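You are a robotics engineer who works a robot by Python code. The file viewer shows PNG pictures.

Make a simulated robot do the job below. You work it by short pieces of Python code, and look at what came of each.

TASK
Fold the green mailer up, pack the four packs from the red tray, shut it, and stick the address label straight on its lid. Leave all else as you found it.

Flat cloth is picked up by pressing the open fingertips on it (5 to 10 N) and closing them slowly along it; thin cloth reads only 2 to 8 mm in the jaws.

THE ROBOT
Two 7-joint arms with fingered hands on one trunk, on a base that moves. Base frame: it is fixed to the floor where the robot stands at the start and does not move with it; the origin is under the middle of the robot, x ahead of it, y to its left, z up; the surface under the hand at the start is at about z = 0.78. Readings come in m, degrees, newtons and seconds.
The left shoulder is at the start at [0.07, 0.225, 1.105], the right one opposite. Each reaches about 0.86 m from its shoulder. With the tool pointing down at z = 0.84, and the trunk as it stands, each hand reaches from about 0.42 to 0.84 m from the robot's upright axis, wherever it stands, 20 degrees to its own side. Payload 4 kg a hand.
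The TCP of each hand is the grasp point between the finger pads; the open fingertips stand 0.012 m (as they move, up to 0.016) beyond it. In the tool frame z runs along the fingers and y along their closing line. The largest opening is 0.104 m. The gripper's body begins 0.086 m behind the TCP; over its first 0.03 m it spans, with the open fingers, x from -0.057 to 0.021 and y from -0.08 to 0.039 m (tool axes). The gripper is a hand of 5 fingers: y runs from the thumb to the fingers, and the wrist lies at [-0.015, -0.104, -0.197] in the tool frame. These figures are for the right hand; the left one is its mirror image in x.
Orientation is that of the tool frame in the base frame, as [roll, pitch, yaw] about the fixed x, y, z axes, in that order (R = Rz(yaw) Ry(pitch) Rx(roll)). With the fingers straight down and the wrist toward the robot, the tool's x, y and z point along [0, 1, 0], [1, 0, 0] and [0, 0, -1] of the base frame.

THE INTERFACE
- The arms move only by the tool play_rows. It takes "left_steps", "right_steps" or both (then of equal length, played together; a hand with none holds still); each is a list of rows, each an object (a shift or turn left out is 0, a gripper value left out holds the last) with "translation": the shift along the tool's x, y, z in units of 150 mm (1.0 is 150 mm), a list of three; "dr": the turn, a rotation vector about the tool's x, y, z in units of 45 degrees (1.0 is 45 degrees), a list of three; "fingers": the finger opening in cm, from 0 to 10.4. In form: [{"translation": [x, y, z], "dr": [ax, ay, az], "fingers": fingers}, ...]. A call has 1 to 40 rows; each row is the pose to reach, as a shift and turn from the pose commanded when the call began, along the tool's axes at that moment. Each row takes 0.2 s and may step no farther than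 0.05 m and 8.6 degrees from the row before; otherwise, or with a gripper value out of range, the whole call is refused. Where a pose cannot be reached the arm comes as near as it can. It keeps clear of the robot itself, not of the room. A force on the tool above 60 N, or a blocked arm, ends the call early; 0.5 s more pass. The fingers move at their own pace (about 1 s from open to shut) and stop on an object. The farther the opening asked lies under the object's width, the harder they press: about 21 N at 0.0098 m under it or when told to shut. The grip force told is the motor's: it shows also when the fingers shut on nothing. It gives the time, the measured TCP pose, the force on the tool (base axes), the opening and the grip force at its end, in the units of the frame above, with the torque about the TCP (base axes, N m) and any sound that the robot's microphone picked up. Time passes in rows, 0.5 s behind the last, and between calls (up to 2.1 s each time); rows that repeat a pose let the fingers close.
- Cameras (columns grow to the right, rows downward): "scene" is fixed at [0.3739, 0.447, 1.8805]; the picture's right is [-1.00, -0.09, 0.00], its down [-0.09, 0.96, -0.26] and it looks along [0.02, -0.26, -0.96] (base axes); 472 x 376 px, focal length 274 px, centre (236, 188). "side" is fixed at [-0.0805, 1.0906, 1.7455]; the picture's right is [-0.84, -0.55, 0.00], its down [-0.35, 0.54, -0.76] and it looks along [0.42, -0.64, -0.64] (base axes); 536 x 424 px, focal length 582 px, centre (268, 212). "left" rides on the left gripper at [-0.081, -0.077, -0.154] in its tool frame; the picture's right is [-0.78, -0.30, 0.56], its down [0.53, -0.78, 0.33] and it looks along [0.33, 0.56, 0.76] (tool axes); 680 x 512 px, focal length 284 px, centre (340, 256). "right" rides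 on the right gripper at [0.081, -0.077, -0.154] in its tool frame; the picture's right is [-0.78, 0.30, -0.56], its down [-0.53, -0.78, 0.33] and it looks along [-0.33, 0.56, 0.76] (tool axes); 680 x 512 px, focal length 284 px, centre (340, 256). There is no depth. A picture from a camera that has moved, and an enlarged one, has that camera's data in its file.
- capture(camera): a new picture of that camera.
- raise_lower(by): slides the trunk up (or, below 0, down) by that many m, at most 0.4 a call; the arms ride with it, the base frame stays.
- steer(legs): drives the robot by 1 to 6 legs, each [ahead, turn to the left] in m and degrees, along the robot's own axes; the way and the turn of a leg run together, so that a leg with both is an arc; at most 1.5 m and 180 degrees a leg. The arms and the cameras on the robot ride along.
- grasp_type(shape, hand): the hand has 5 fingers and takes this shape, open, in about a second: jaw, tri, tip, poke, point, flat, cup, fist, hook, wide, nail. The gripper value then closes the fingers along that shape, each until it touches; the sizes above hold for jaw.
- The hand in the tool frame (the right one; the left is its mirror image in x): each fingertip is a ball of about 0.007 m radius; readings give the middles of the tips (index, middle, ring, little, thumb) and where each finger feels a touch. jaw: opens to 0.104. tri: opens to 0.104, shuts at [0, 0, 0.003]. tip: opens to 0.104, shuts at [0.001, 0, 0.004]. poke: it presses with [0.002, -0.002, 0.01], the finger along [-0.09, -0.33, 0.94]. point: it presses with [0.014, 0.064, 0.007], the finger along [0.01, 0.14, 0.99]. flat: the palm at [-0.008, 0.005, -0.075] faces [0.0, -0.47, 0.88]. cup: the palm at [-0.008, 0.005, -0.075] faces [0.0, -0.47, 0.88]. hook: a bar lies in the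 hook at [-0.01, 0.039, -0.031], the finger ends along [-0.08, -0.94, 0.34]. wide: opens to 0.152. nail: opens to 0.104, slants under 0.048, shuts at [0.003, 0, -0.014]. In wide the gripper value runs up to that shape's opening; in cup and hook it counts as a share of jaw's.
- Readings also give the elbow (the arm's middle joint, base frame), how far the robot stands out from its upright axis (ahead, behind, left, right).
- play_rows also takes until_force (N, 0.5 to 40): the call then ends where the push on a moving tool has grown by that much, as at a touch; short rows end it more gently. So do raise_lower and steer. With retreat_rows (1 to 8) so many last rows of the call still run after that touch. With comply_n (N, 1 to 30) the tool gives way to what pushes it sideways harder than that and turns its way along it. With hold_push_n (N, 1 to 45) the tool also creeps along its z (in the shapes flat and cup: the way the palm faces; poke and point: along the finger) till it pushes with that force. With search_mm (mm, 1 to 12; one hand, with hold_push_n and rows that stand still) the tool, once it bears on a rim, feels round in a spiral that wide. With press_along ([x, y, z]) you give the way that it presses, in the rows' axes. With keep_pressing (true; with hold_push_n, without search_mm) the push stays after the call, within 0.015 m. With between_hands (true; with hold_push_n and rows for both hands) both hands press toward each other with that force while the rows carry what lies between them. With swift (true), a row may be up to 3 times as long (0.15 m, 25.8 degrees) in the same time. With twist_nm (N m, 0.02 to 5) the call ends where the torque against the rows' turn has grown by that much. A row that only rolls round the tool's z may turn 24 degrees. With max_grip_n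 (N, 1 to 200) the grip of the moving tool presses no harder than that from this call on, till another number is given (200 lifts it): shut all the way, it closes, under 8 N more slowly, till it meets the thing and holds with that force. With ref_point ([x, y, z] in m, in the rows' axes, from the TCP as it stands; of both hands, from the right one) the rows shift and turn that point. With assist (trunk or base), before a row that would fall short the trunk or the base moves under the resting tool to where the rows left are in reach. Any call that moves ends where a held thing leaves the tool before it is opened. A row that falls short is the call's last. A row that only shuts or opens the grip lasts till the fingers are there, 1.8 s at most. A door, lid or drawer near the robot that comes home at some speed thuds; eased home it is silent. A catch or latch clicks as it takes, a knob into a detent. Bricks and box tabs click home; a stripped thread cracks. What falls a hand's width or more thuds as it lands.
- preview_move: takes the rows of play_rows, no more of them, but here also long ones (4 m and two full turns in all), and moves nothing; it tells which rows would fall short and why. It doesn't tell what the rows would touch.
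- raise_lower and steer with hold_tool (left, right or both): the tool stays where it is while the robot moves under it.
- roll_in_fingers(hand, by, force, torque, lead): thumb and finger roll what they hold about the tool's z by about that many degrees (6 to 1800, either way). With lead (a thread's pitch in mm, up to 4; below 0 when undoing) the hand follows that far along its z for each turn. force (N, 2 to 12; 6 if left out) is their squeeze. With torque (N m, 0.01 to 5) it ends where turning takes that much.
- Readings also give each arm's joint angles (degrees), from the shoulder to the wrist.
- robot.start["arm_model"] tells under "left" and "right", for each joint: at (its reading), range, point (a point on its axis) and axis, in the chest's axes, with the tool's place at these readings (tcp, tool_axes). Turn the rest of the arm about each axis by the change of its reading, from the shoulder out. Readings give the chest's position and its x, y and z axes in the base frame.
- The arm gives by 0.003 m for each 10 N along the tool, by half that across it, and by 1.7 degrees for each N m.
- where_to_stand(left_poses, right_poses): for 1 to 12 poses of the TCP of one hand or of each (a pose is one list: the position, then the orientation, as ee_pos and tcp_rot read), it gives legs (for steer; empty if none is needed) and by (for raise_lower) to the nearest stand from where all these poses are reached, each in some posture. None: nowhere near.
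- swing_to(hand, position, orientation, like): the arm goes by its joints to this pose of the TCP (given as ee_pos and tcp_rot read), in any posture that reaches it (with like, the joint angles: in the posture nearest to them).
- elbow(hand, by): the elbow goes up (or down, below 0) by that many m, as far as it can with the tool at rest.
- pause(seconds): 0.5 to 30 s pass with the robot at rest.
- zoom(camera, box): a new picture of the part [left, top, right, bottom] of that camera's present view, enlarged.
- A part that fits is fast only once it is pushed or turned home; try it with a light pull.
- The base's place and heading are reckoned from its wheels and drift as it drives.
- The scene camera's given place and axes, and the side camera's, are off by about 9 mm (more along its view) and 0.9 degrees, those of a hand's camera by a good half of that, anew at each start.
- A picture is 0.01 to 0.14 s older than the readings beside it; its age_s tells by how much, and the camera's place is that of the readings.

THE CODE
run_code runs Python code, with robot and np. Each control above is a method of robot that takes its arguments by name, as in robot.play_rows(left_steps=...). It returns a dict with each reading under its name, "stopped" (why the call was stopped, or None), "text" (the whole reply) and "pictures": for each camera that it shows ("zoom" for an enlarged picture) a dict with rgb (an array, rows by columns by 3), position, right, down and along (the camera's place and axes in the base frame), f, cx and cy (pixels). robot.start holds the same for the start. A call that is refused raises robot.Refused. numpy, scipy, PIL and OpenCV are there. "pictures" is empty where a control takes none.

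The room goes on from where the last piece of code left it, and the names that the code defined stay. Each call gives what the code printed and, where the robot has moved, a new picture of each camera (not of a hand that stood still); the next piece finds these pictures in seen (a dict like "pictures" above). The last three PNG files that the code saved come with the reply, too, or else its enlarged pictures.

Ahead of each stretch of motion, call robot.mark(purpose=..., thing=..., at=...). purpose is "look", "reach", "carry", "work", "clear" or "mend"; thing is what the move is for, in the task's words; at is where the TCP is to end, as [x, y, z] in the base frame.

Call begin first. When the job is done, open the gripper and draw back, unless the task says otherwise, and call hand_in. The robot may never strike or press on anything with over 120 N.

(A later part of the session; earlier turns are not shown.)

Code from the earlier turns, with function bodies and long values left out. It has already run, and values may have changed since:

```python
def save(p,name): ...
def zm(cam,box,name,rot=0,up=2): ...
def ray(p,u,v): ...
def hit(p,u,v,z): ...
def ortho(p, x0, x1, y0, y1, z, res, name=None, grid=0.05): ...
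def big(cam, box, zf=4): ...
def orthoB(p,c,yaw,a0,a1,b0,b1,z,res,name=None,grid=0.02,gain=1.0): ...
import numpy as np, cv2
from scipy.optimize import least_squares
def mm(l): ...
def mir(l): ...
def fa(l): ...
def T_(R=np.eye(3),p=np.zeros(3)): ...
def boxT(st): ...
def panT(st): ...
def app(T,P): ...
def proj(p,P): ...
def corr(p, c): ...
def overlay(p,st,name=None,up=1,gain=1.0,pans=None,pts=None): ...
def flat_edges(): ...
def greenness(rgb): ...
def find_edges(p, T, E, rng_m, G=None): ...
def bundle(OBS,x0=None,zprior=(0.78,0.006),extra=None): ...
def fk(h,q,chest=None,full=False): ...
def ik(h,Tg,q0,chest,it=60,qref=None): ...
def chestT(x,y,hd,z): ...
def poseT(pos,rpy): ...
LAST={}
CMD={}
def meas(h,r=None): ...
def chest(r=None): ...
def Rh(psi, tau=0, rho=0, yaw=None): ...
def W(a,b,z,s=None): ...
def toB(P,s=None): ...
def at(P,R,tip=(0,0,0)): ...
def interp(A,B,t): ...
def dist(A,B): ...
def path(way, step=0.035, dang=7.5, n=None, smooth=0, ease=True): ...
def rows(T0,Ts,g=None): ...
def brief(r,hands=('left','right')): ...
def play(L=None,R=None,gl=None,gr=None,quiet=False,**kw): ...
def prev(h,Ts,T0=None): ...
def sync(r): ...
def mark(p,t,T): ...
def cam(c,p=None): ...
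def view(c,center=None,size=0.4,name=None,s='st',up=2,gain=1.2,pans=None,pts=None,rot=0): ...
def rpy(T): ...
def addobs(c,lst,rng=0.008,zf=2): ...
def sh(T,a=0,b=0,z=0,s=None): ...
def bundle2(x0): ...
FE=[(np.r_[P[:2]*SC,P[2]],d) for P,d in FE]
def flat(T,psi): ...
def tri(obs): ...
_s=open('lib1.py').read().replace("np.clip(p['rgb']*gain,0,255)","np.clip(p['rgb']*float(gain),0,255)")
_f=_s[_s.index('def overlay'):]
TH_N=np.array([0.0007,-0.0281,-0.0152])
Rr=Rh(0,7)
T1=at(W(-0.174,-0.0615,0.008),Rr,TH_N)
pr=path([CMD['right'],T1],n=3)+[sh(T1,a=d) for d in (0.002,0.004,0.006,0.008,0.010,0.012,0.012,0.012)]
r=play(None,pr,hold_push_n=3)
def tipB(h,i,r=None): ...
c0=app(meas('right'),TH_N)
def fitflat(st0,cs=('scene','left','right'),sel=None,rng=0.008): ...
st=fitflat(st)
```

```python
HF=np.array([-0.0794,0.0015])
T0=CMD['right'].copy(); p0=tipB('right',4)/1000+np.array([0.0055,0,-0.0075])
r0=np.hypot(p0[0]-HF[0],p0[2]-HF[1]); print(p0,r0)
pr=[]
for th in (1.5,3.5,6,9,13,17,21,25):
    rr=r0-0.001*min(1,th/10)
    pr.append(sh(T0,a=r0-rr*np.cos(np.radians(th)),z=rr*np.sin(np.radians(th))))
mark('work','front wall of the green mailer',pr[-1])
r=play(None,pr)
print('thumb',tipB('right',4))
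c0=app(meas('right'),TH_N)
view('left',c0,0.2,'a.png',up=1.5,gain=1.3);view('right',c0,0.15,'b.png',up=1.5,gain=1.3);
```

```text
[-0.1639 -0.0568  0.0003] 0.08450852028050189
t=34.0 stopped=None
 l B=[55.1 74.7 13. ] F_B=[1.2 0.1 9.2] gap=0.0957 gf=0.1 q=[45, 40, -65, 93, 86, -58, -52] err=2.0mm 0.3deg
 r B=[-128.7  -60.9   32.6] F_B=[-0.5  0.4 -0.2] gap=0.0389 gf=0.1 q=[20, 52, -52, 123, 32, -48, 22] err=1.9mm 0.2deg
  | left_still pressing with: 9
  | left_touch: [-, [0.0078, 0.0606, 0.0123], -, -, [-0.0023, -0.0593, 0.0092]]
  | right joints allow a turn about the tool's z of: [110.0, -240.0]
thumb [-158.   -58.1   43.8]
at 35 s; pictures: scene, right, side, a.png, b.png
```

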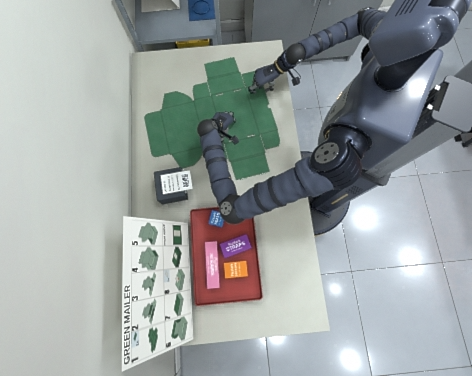

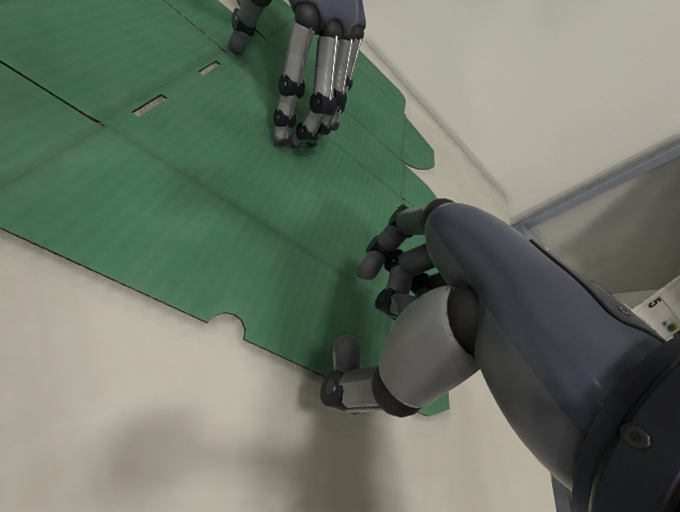

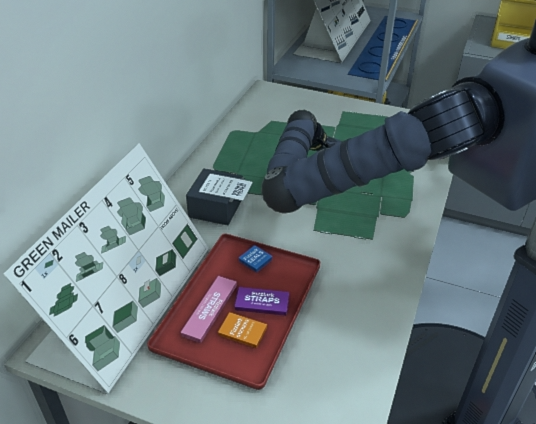

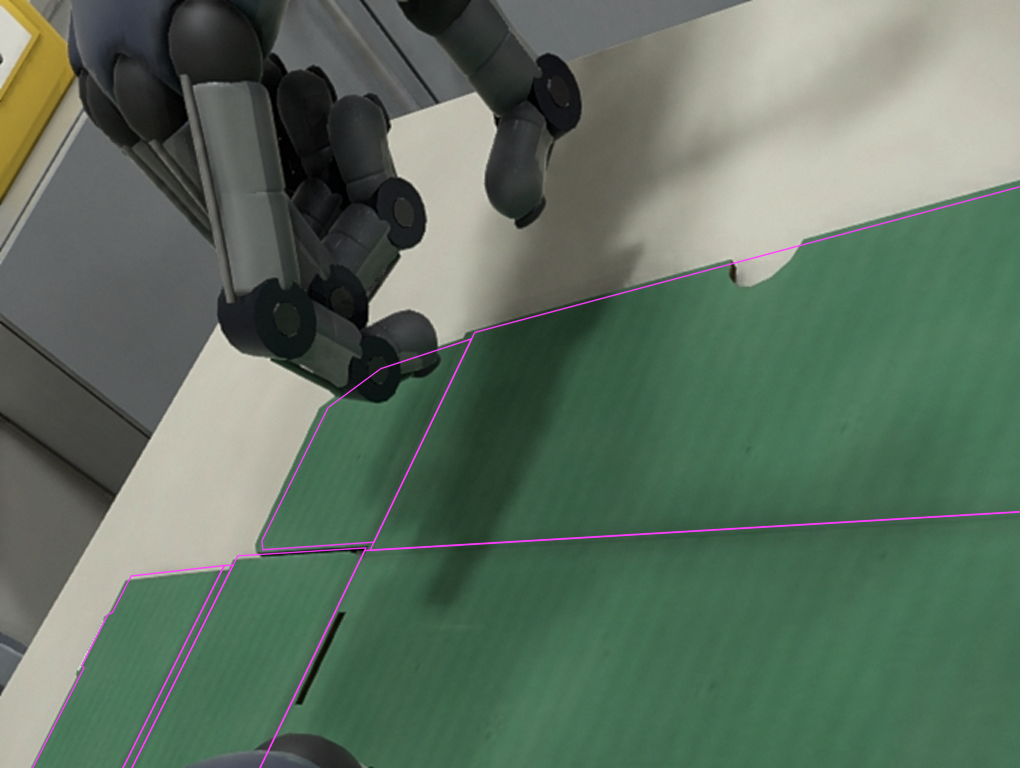

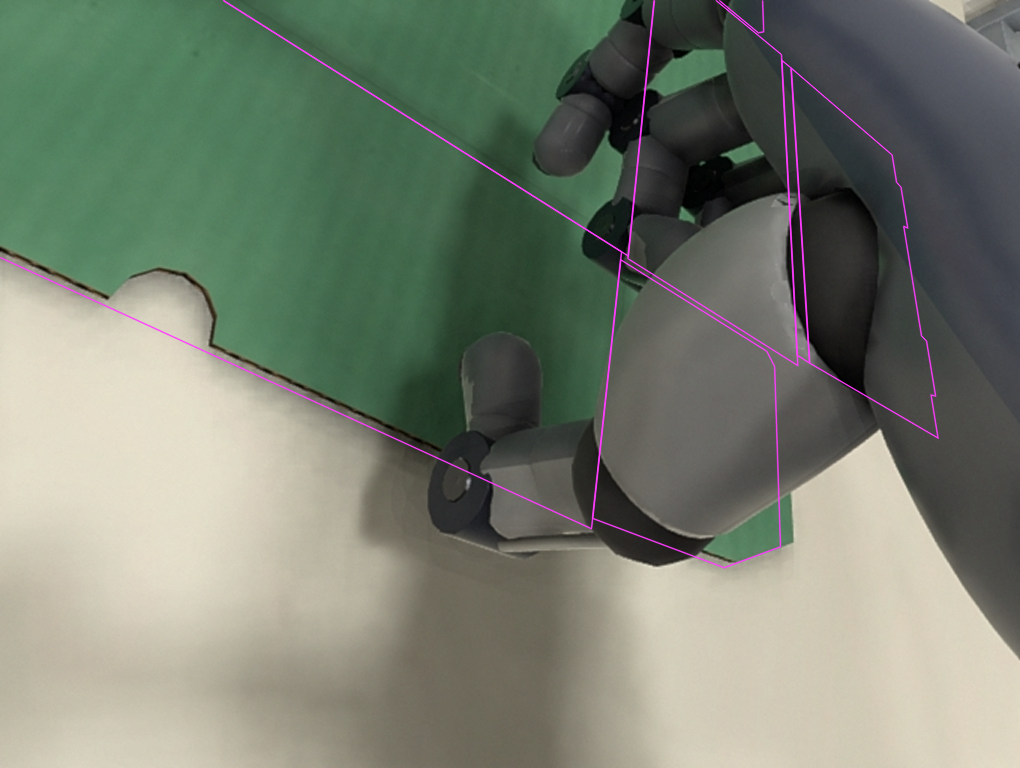

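```python
cn=W(-0.160,0,0.002)
v1=view('left',cn,0.05,'a.png',up=1.5,gain=1.3);v2=view('right',cn,0.05,'b.png',up=1.5,gain=1.3)
v3=view('side',W(-0.14,0.12,0),0.2,'c.png',s=None,up=2,gain=1.5)
```

```text
at 38 s; pictures: a.png, b.png, c.png
```

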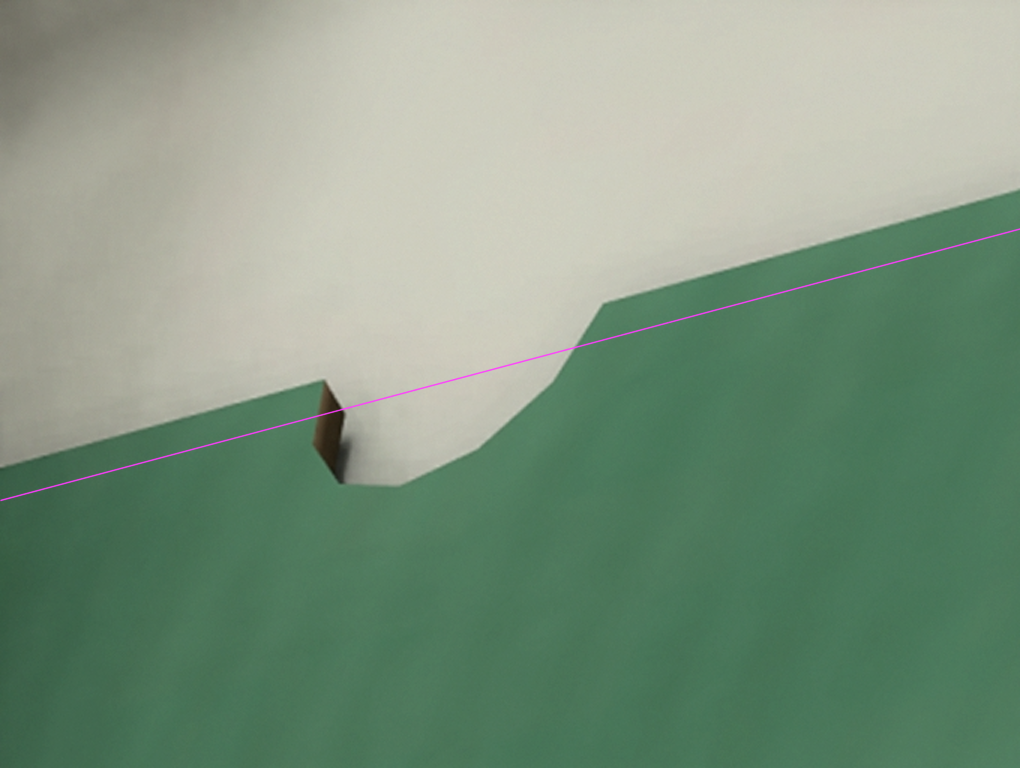

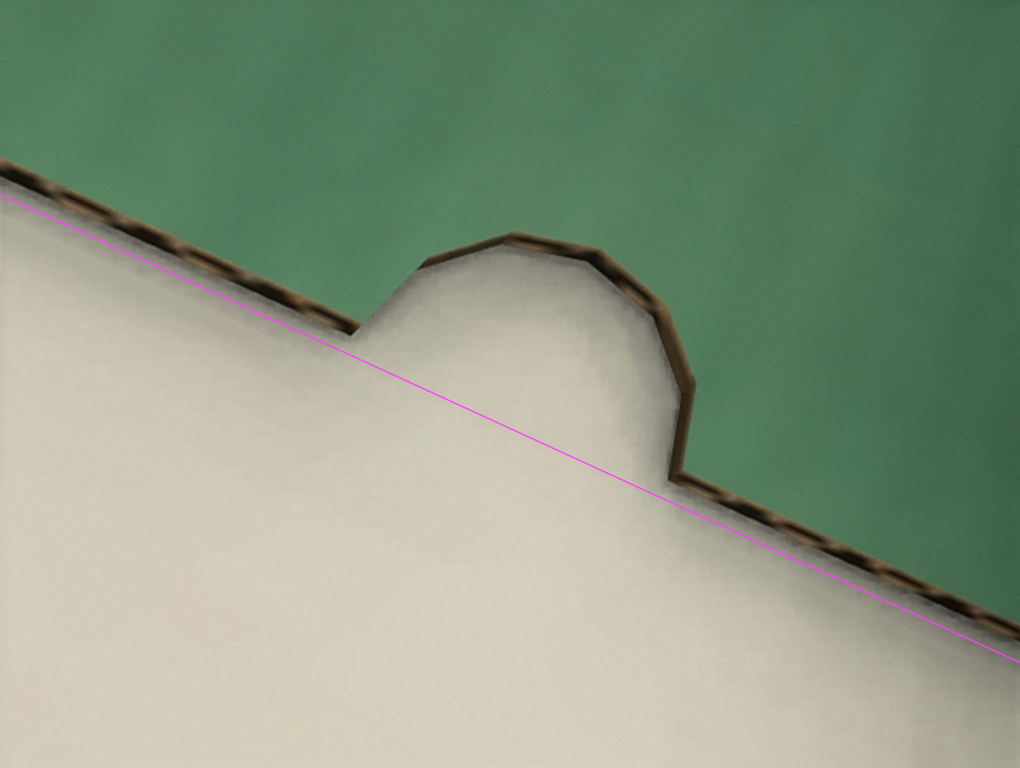

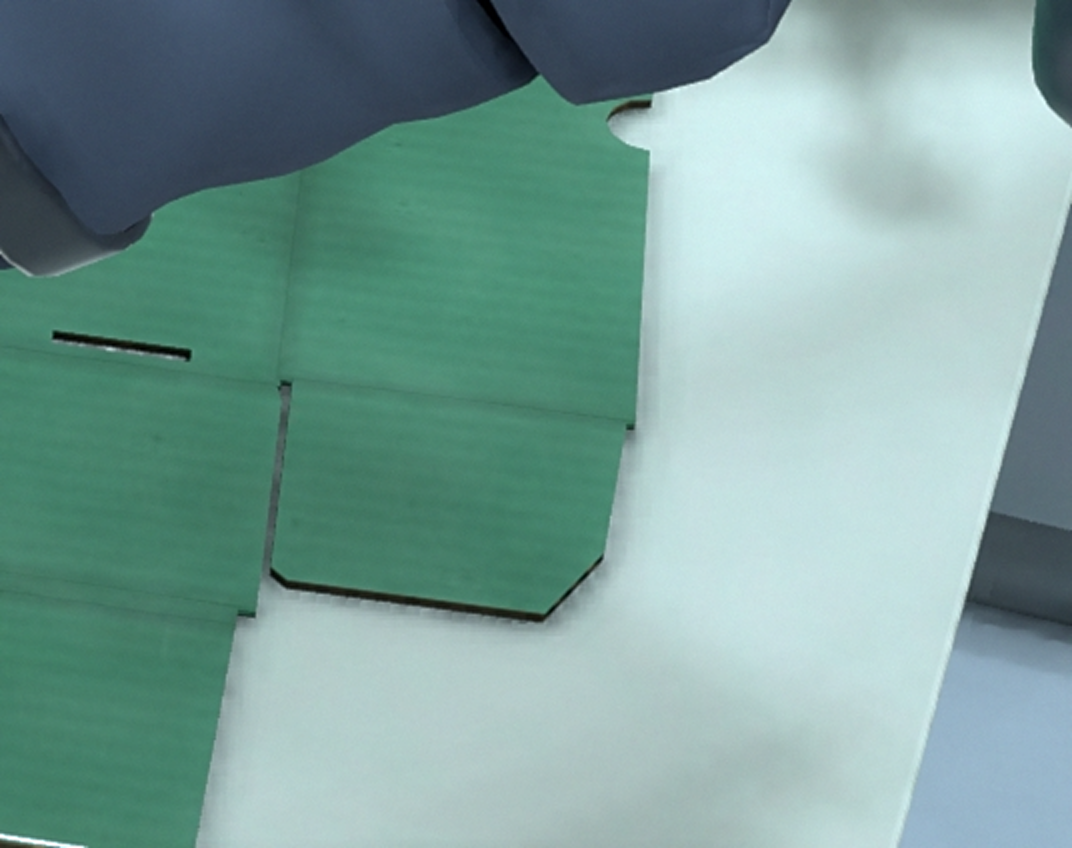

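```python
for o_ in ([(v1,324,380),(v2,682,470)],[(v1,603,303),(v2,359,325)],[(v1,344,413),(v2,669,481)]):
    X,e=tri(o_); print(np.round(toB(X)*1000,1),e)
print(np.round(toB(hit(v3,649/2,150/2,0.783))*1000,1))
st=fitflat(st,sel=lambda P:P[0]>-0.08)
print(LAST['r']['text'])
```

```text
[-160.9  -12.7    5. ] [0.8, 0.8]
[-161.1    9.5    5. ] [1.0, 1.0]
[-161.   -12.7    2.3] [0.8, 0.8]
[-161.8    7.4    3. ]
fit [ 0.4489 -0.1737 20.6159] [127, 17, 39] med 0.49 shift [0.4 0.2 0. ]
clock: 34.0
left_ee_pos: [0.4742, -0.0848, 0.793]
left_tcp_rot: [178.4, -0.5, -21.2]
left_contact_force: [1.1, 0.5, 9.2]
left_still pressing with: 9
left_ft_torque: [-0.28, 0.08, 0.03]
left_finger_gap: 0.0957
left_finger_force: 0.1
left_shape: jaw
left_fingertips: [[-0.0065, 0.0583, 0.0035], [0.0117, 0.0577, 0.0043], [0.028, 0.0605, -0.0005], [0.0428, 0.0577, -0.0187], [0.0, -0.0561, 0.0017]]
left_touch: [-, [0.0078, 0.0606, 0.0123], -, -, [-0.0023, -0.0593, 0.0092]]
left_joint angles: [45.2, 39.6, -65.1, 93.1, 85.8, -58.3, -52.0]
left_elbow: [0.4021, 0.2947, 1.0235]
right_ee_pos: [0.349, -0.2758, 0.8126]
right_tcp_rot: [172.5, 0.0, 109.2]
right_contact_force: [-0.6, 0.2, -0.2]
right_ft_torque: [-0.02, 0.0, 0.0]
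right_finger_gap: 0.0389
right_finger_force: 0.1
right_shape: nail
right_fingertips: [[0.0018, 0.0268, -0.0144], [-0.0087, -0.0037, -0.0466], [-0.0243, -0.0076, -0.0542], [-0.0362, -0.0079, -0.0619], [0.0022, -0.0277, -0.0149]]
right_joint angles: [20.2, 51.6, -51.9, 123.0, 31.6, -48.2, 21.6]
right_elbow: [-0.026, -0.4971, 1.0078]
right joints allow a turn about the tool's z of: [110.0, -240.0]
trunk travel left (down, up): [-0.699, 0.241]
robot x, y, heading: [-0.0014, 0.0003, -21.7]
stands out: [0.539, 0.27, 0.5, 0.55]
chest position: [0.0009, -0.0004, 1.2042]
chest axes: [[0.9293, -0.3693, 0.0008], [0.3693, 0.9293, 0.0001], [-0.0008, 0.0002, 1.0]]
at 40 s; pictures: 191_zoom.png
```

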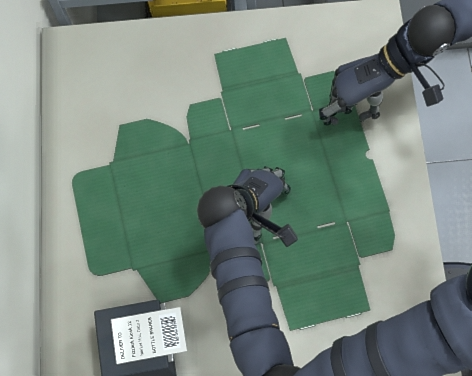

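```python
cn=W(-0.055,0.118,0.002)
v1=view('left',cn,0.07,'a.png',up=1.5,gain=1.3);v2=view('right',cn,0.07,'b.png',up=1.5,gain=1.3)
```

```text
at 43 s; pictures: a.png, b.png
```

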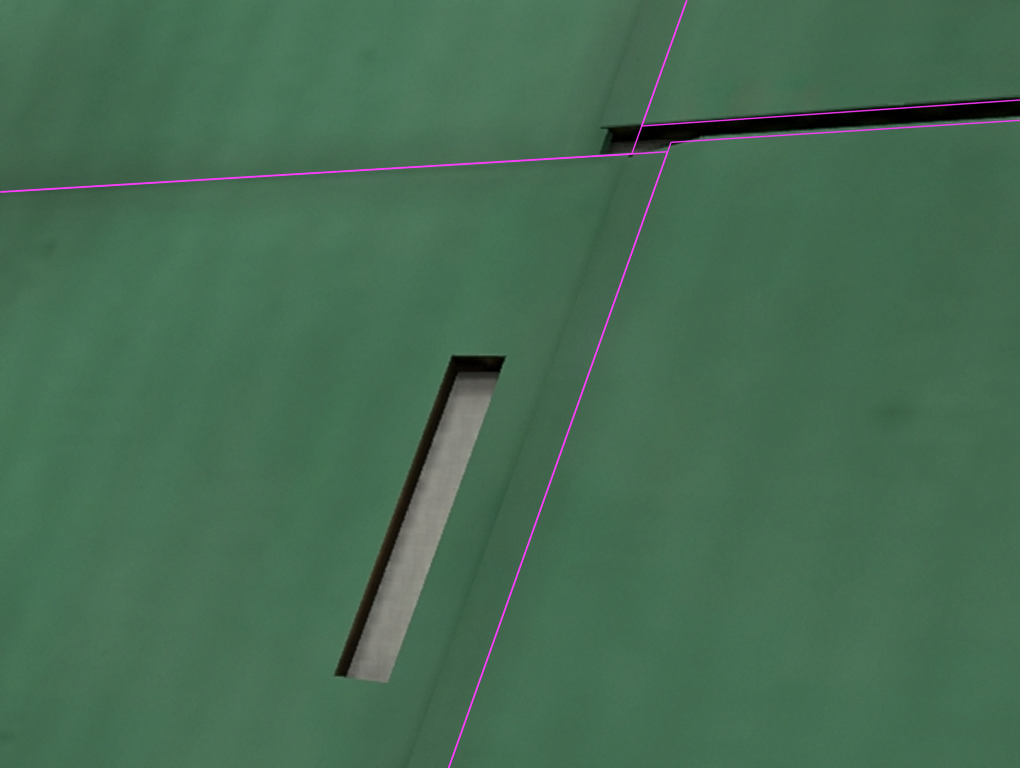

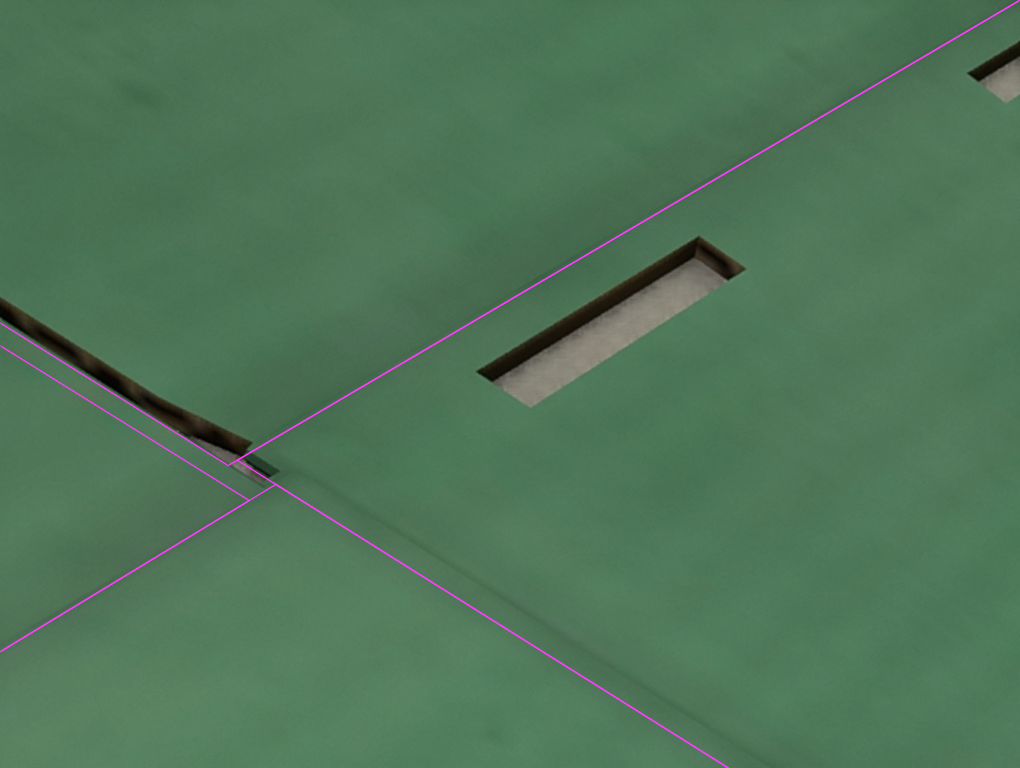

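```python
for o_ in ([(v1,506,356),(v2,477,372)],[(v1,452,355),(v2,531,407)],[(v1,335,676),(v2,746,269)],[(v1,388,683),(v2,699,236)]):
    X,e=tri(o_); print(np.round(toB(X)*1000,1),e)
print(np.round(toB(hit(v1,500/1.5,372/1.5,0.78))*1000,1))
```

```text
[-57.3 118.4   3.8] [1.0, 1.0]
[-57.3 113.7   3.9] [1.0, 1.0]
[-24.2 113.7   3.9] [1.0, 1.0]
[-24.2 118.4   3.8] [1.0, 1.0]
[-57.6 116.    0. ]
at 43 s; pictures: none, as the robot has not moved
```

```python
CMD['left']=meas('left')
mark('work','base of the green mailer, held down',CMD['left'])
r=play([CMD['left']]*3,None,hold_push_n=15,keep_pressing=True)
Rr=Rh(0,7); TH_N=np.array([0.002,-0.028,-0.015])
T1=at(W(-0.1725,-0.032,0.0075),Rr,TH_N)
pr=path([CMD['right'],sh(T1,a=-0.003,z=0.015),sh(T1,z=0.003)],step=0.012,smooth=1)+[sh(T1,z=0.001),T1]
mark('mend','front wall of the green mailer',T1)
r=play(None,pr); print('thumb',tipB('right',4))
```

```text
t=43.6 stopped=None
 l B=[55.2 74.3 12.8] F_B=[ 0.5  1.4 14.9] gap=0.0946 gf=0.0 q=[45, 40, -65, 93, 86, -58, -52] err=0.0mm 0.0deg
 r B=[-129.7  -60.2   32.6] F_B=[ 0.8  0.1 -0.4] gap=0.0389 gf=0.1 q=[20, 52, -52, 123, 32, -48, 22] err=1.6mm 0.2deg
  | left_mean force: [1.52, 1.9, 12.85]
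  | left_still pressing with: 15
  | left_touch: [-, [0.0081, 0.062, 0.0123], -, -, [-0.0042, -0.0616, 0.009]]
  | right_mean force: [0.02, -0.36, -0.09]
  | left joints allow a turn about the tool's z of: [150.0, -160.0]
t=46.2 stopped=None
 l B=[56.2 74.8 13.5] F_B=[ 0.9  2.7 15.3] gap=0.0930 gf=0.0 q=[45, 40, -65, 93, 86, -58, -52] err=1.3mm 0.1deg
 r B=[-139.7  -33.2   -3.8] F_B=[-0.1  0.1  3.1] gap=0.0407 gf=0.1 q=[15, 50, -54, 122, 25, -45, 22] err=3.3mm 0.4deg
  | left_still pressing with: 15
  | left_touch: [-, [0.0082, 0.0622, 0.0118], -, -, [-0.0042, -0.0622, 0.0072]]
  | right_touch: [-, -, -, -, [-0.0018, -0.031, -0.0077]]
  | right joints allow a turn about the tool's z of: [120.0, -260.0]
thumb [-169.   -30.8    7.5]
at 46 s; pictures: scene, right, side
```

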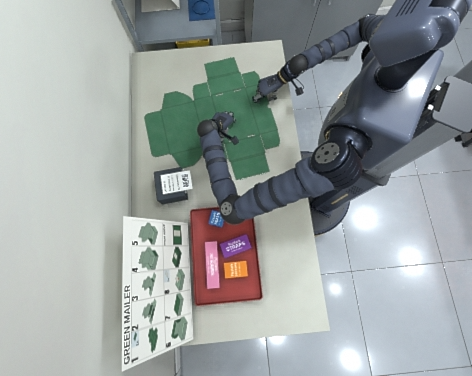

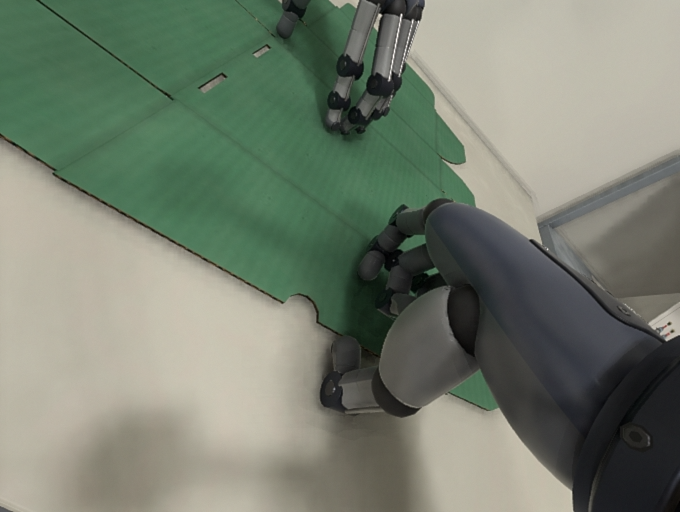

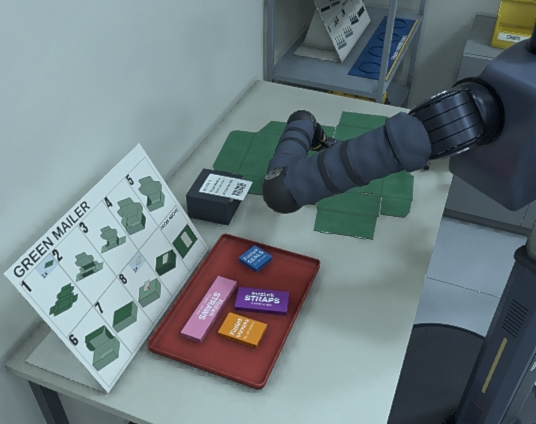

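```python
def dirT(h,v): return (CMD[h][:3,:3].T@(boxT(st)[:3,:3]@np.array(v,float))).tolist()
CMD['right']=meas('right'); T0=CMD['right'].copy()
pr=[sh(T0,a=0.001),sh(T0,a=0.002),sh(T0,a=0.002),sh(T0,a=0.002)]+[sh(T0,a=0.002+0.083-np.sqrt(0.083**2-z**2),z=z) for z in (0.001,0.002,0.004,0.006,0.009,0.012,0.016)]
mark('work','front wall of the green mailer',pr[-1])
r=play(None,pr,hold_push_n=7,press_along=dirT('right',[1,0,0])); print('thumb',tipB('right',4))
c0=app(meas('right'),TH_N)
view('left',c0,0.1,'a.png',up=1.5,gain=1.3);view('right',c0,0.1,'b.png',up=1.5,gain=1.3);
```

```text
t=49.0 stopped=None
 l B=[55.1 73.7 12.6] F_B=[ 1.   1.6 13.6] gap=0.0940 gf=0.1 q=[45, 39, -65, 93, 85, -58, -52] err=0.6mm 0.2deg
 r B=[-132.5  -33.5   10.8] F_B=[-0.2 -0.7  0.4] gap=0.0386 gf=0.1 q=[17, 49, -53, 123, 26, -48, 22] err=0.0mm 0.0deg
  | left_still pressing with: 15
  | left_touch: [-, [0.0077, 0.064, 0.011], -, -, [-0.0039, -0.0619, 0.0081]]
  | right joints allow a turn about the tool's z of: [120.0, -250.0]
thumb [-161.3  -30.4   22.8]
at 50 s; pictures: scene, right, side, a.png, b.png
```

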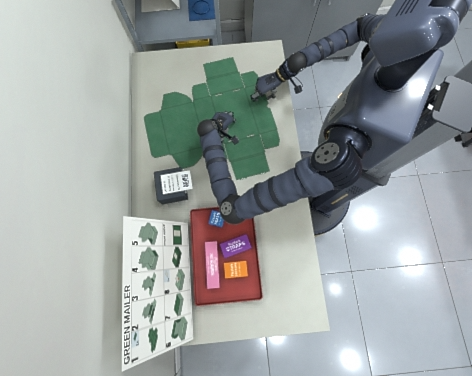

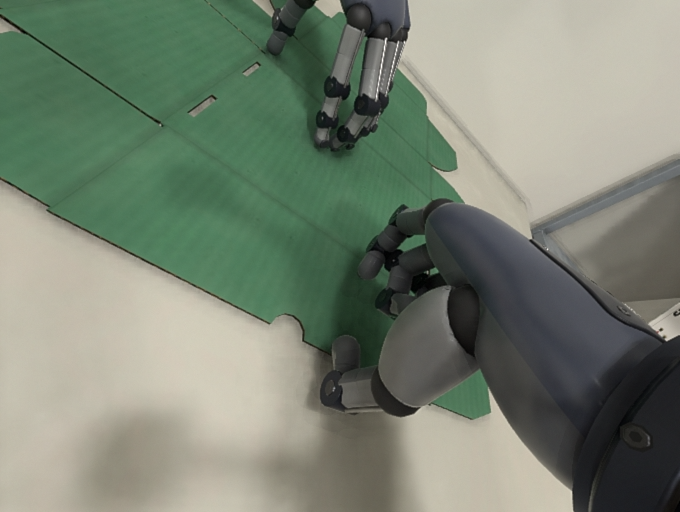

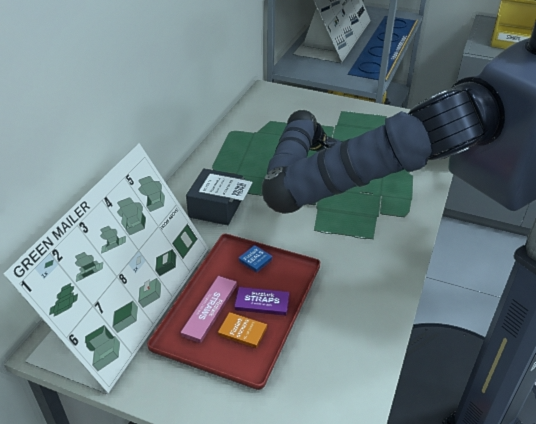

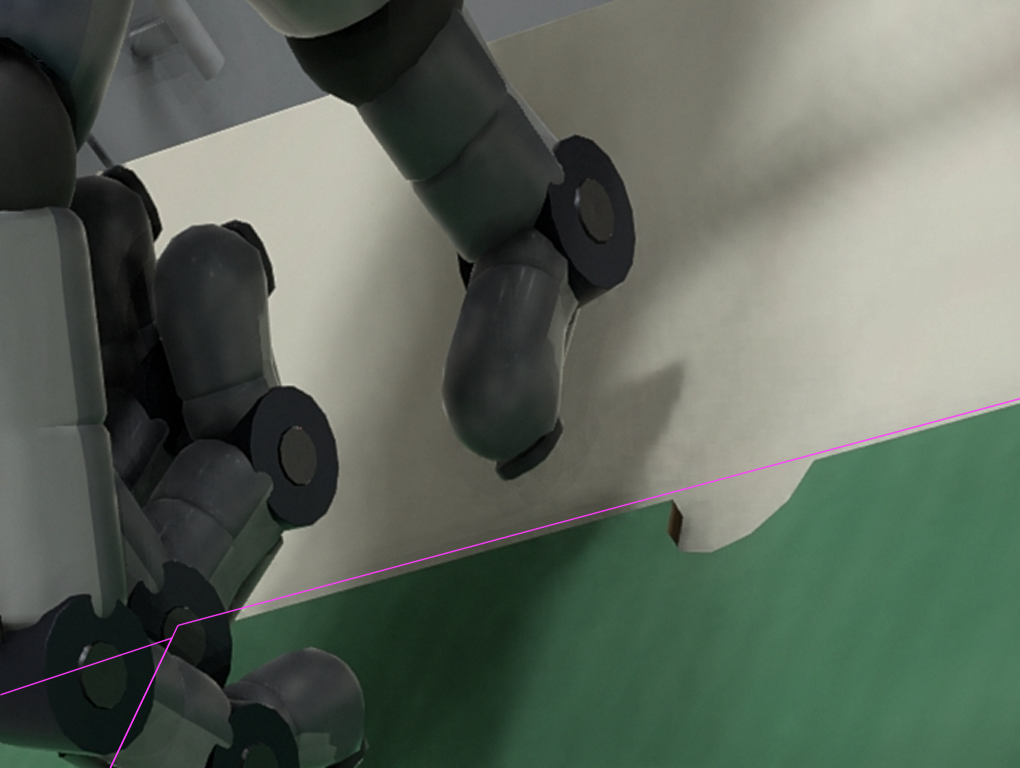

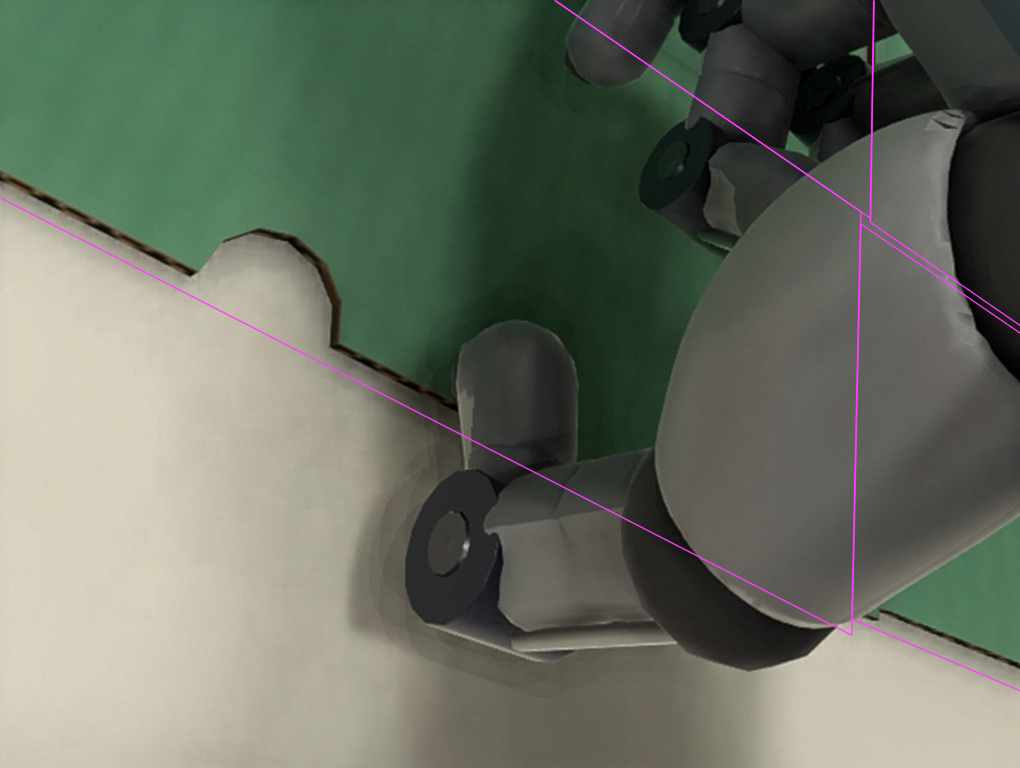

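```python
CMD['left']=meas('left'); CMD['right']=meas('right')
mark('work','base of the green mailer, held down',CMD['left'])
r=play([CMD['left']]*3,None,hold_push_n=24,keep_pressing=True)
st=fitflat(st)
T1=at(W(-0.1735,-0.032,0.007),Rr,TH_N)
pr=path([CMD['right'],sh(T1,a=-0.002,z=0.008),sh(T1,z=0.003)],step=0.008,smooth=1)+[sh(T1,z=0.001),T1]
mark('mend','front wall of the green mailer',T1)
r=play(None,pr); print('thumb',tipB('right',4))
T0=CMD['right'].copy()
pr=[sh(T0,a=0.003),sh(T0,a=0.005)]+[sh(T0,a=0.005)]*3+[sh(T0,a=0.005,z=z) for z in (0.001,0.002,0.003,0.004,0.0055,0.007)]
mark('work','front wall of the green mailer',pr[-1])
r=play(None,pr,hold_push_n=7,press_along=dirT('right',[1,0,0]),keep_pressing=True); print('thumb',tipB('right',4))
c0=app(meas('right'),TH_N)
view('left',c0,0.1,'a.png',up=1.5,gain=1.3);view('right',c0,0.1,'b.png',up=1.5,gain=1.3);
```

```text
t=50.7 stopped=None
 l B=[55.3 71.7 12.7] F_B=[ 0.1  0.2 24. ] gap=0.0935 gf=0.1 q=[45, 39, -65, 93, 85, -58, -52] err=0.0mm 0.0deg
 r B=[-133.1  -33.8   11.5] F_B=[ 0.3 -0.1 -1.2] gap=0.0403 gf=0.0 q=[17, 49, -53, 123, 26, -48, 22] err=0.9mm 0.1deg
  | left_mean force: [0.41, 0.92, 21.27]
  | left_still pressing with: 24
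  | left_touch: [-, [0.0079, 0.0618, 0.0112], -, -, [-0.004, -0.064, 0.0085]]
  | right_mean force: [-0.14, -0.04, 0.02]
  | left joints allow a turn about the tool's z of: [150.0, -160.0]
fit [ 0.4516 -0.1736 21.1002] [166, 46, 68] med 0.52 shift [ 2.6 -0.9  0. ]
t=52.2 stopped=None
 l B=[53.3 74.1 12.2] F_B=[ 0.1  2.2 23.5] gap=0.0938 gf=0.0 q=[45, 39, -65, 93, 85, -58, -52] err=2.1mm 0.3deg
 r B=[-144.9  -34.5   -3.7] F_B=[ 0.5 -0.2  0.1] gap=0.0403 gf=0.0 q=[15, 50, -54, 121, 26, -45, 22] err=1.3mm 0.1deg
  | left_still pressing with: 24
  | left_touch: [-, [0.0085, 0.0623, 0.0108], -, -, [-0.0043, -0.0637, 0.0083]]
  | right joints allow a turn about the tool's z of: [120.0, -250.0]
thumb [-173.5  -33.2    8.2]
t=55.0 stopped=None
 l B=[53.1 73.7 12.2] F_B=[ 0.8  1.4 23.6] gap=0.0947 gf=0.0 q=[45, 39, -65, 93, 85, -58, -52] err=1.7mm 0.6deg
 r B=[-138.   -36.3    1.1] F_B=[-7.9 -1.8  0.1] gap=0.0409 gf=0.3 q=[17, 49, -54, 121, 27, -47, 21] err=0.0mm 0.0deg
  | left_still pressing with: 24
  | left_touch: [-, [0.0079, 0.0622, 0.011], -, -, [-0.0041, -0.0645, 0.0087]]
  | right_still pressing with: 7
  | right_touch: [-, -, -, -, [-0.0006, -0.0221, -0.0069]]
  | right joints allow a turn about the tool's z of: [120.0, -250.0]
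thumb [-166.6  -35.1   13.1]
at 56 s; pictures: scene, right, side, a.png, b.png
```

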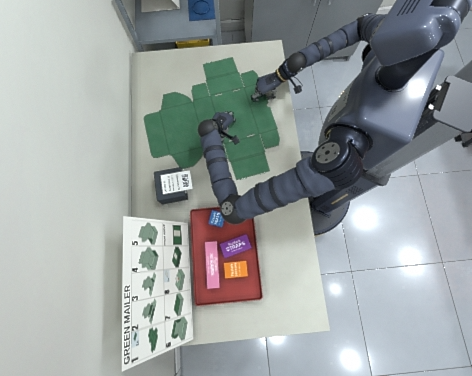

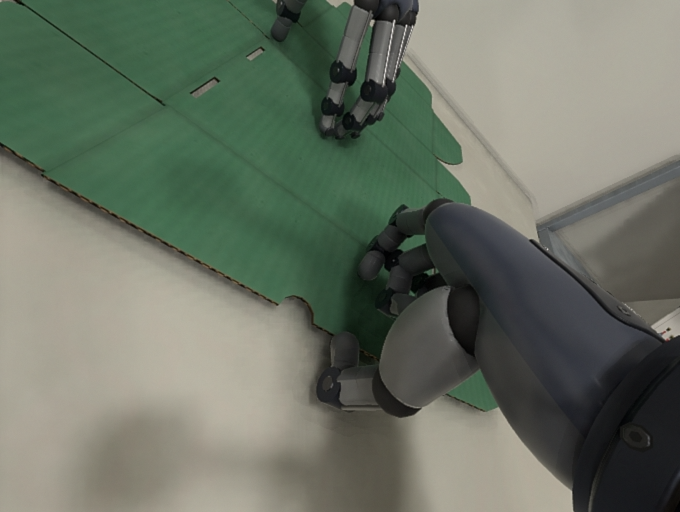

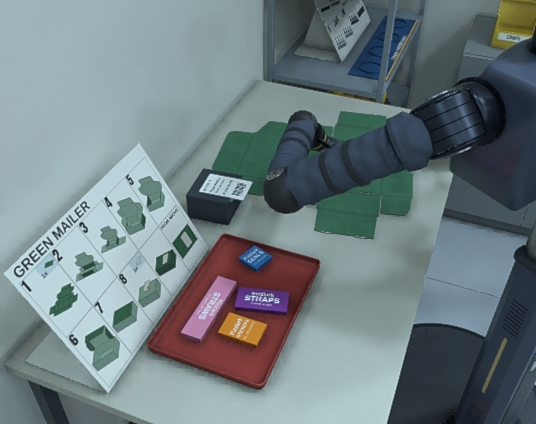

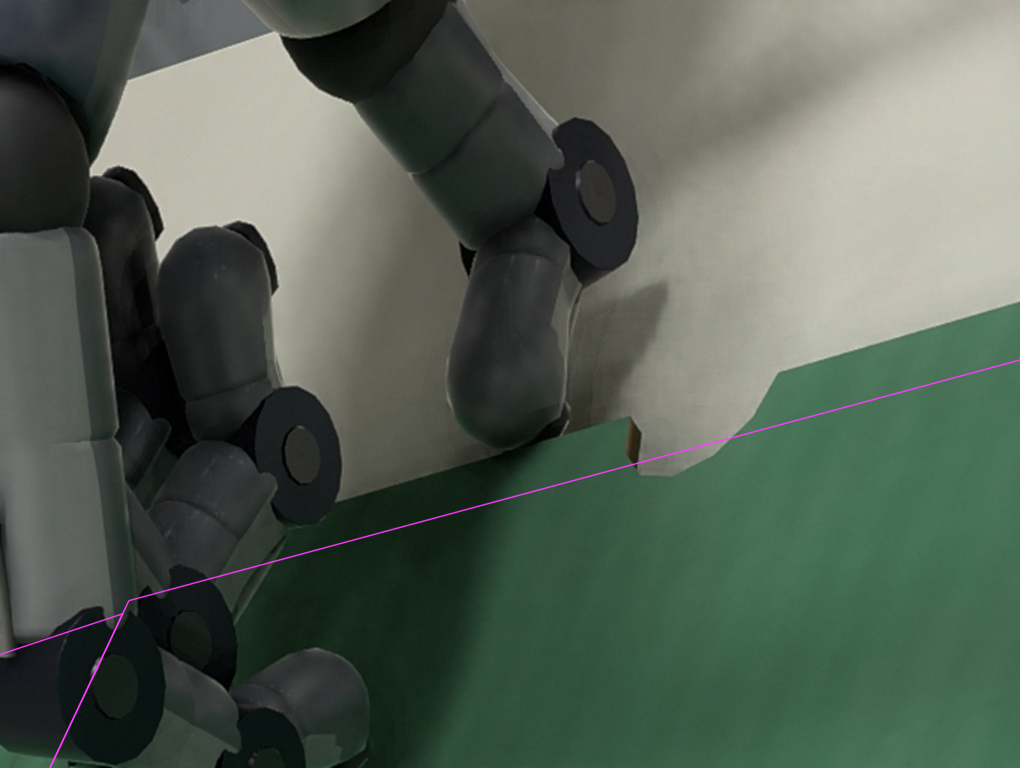

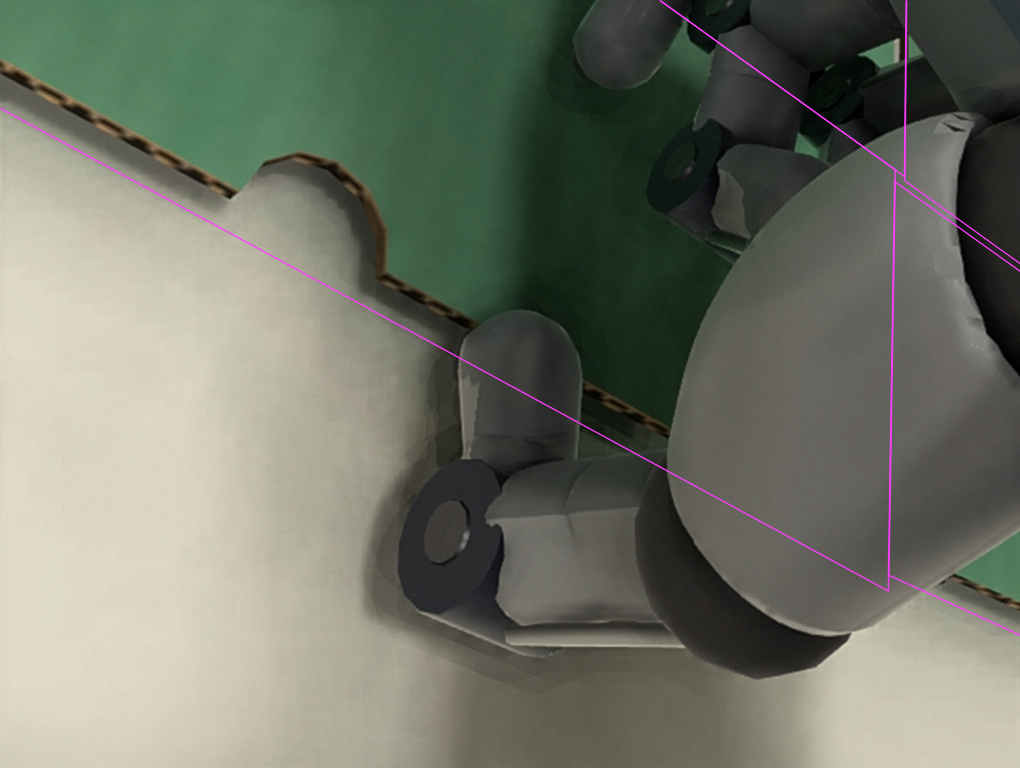

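```python
T0=CMD['right'].copy(); R_=0.083; th0=np.radians(3.5)
pr=[sh(T0,a=R_*(np.cos(th0)-np.cos(t)),z=R_*(np.sin(t)-np.sin(th0))) for t in np.radians([4.5,6,8,10.5,13,16,19,22,25.5,29,32.5,36,40])]
mark('work','front wall of the green mailer',pr[-1])
r=play(None,pr,hold_push_n=6,press_along=dirT('right',[1,0,-0.15]),keep_pressing=True); print('thumb',tipB('right',4))
c0=app(meas('right'),TH_N)
view('left',c0,0.2,'a.png',s={**st,'F':40},up=1.5,gain=1.3);view('right',c0,0.15,'b.png',s={**st,'F':40},up=1.5,gain=1.3);
```

```text
t=58.8 stopped=None
 l B=[53.5 73.9 12.1] F_B=[ 0.   1.5 24.2] gap=0.0957 gf=0.0 q=[45, 39, -65, 93, 85, -58, -51] err=1.9mm 0.3deg
 r B=[-102.1  -35.8   50.3] F_B=[ 0.2  0.6 -0.5] gap=0.0406 gf=0.1 q=[24, 45, -53, 123, 32, -56, 21] err=0.0mm 0.0deg
  | left_still pressing with: 24
  | left_touch: [-, [0.0084, 0.0621, 0.0109], -, -, [-0.004, -0.0622, 0.0082]]
  | right_still pressing with: 6
  | right joints allow a turn about the tool's z of: [100.0, -220.0]
thumb [-130.7  -34.7   62.2]
at 60 s; pictures: scene, right, side, a.png, b.png
```

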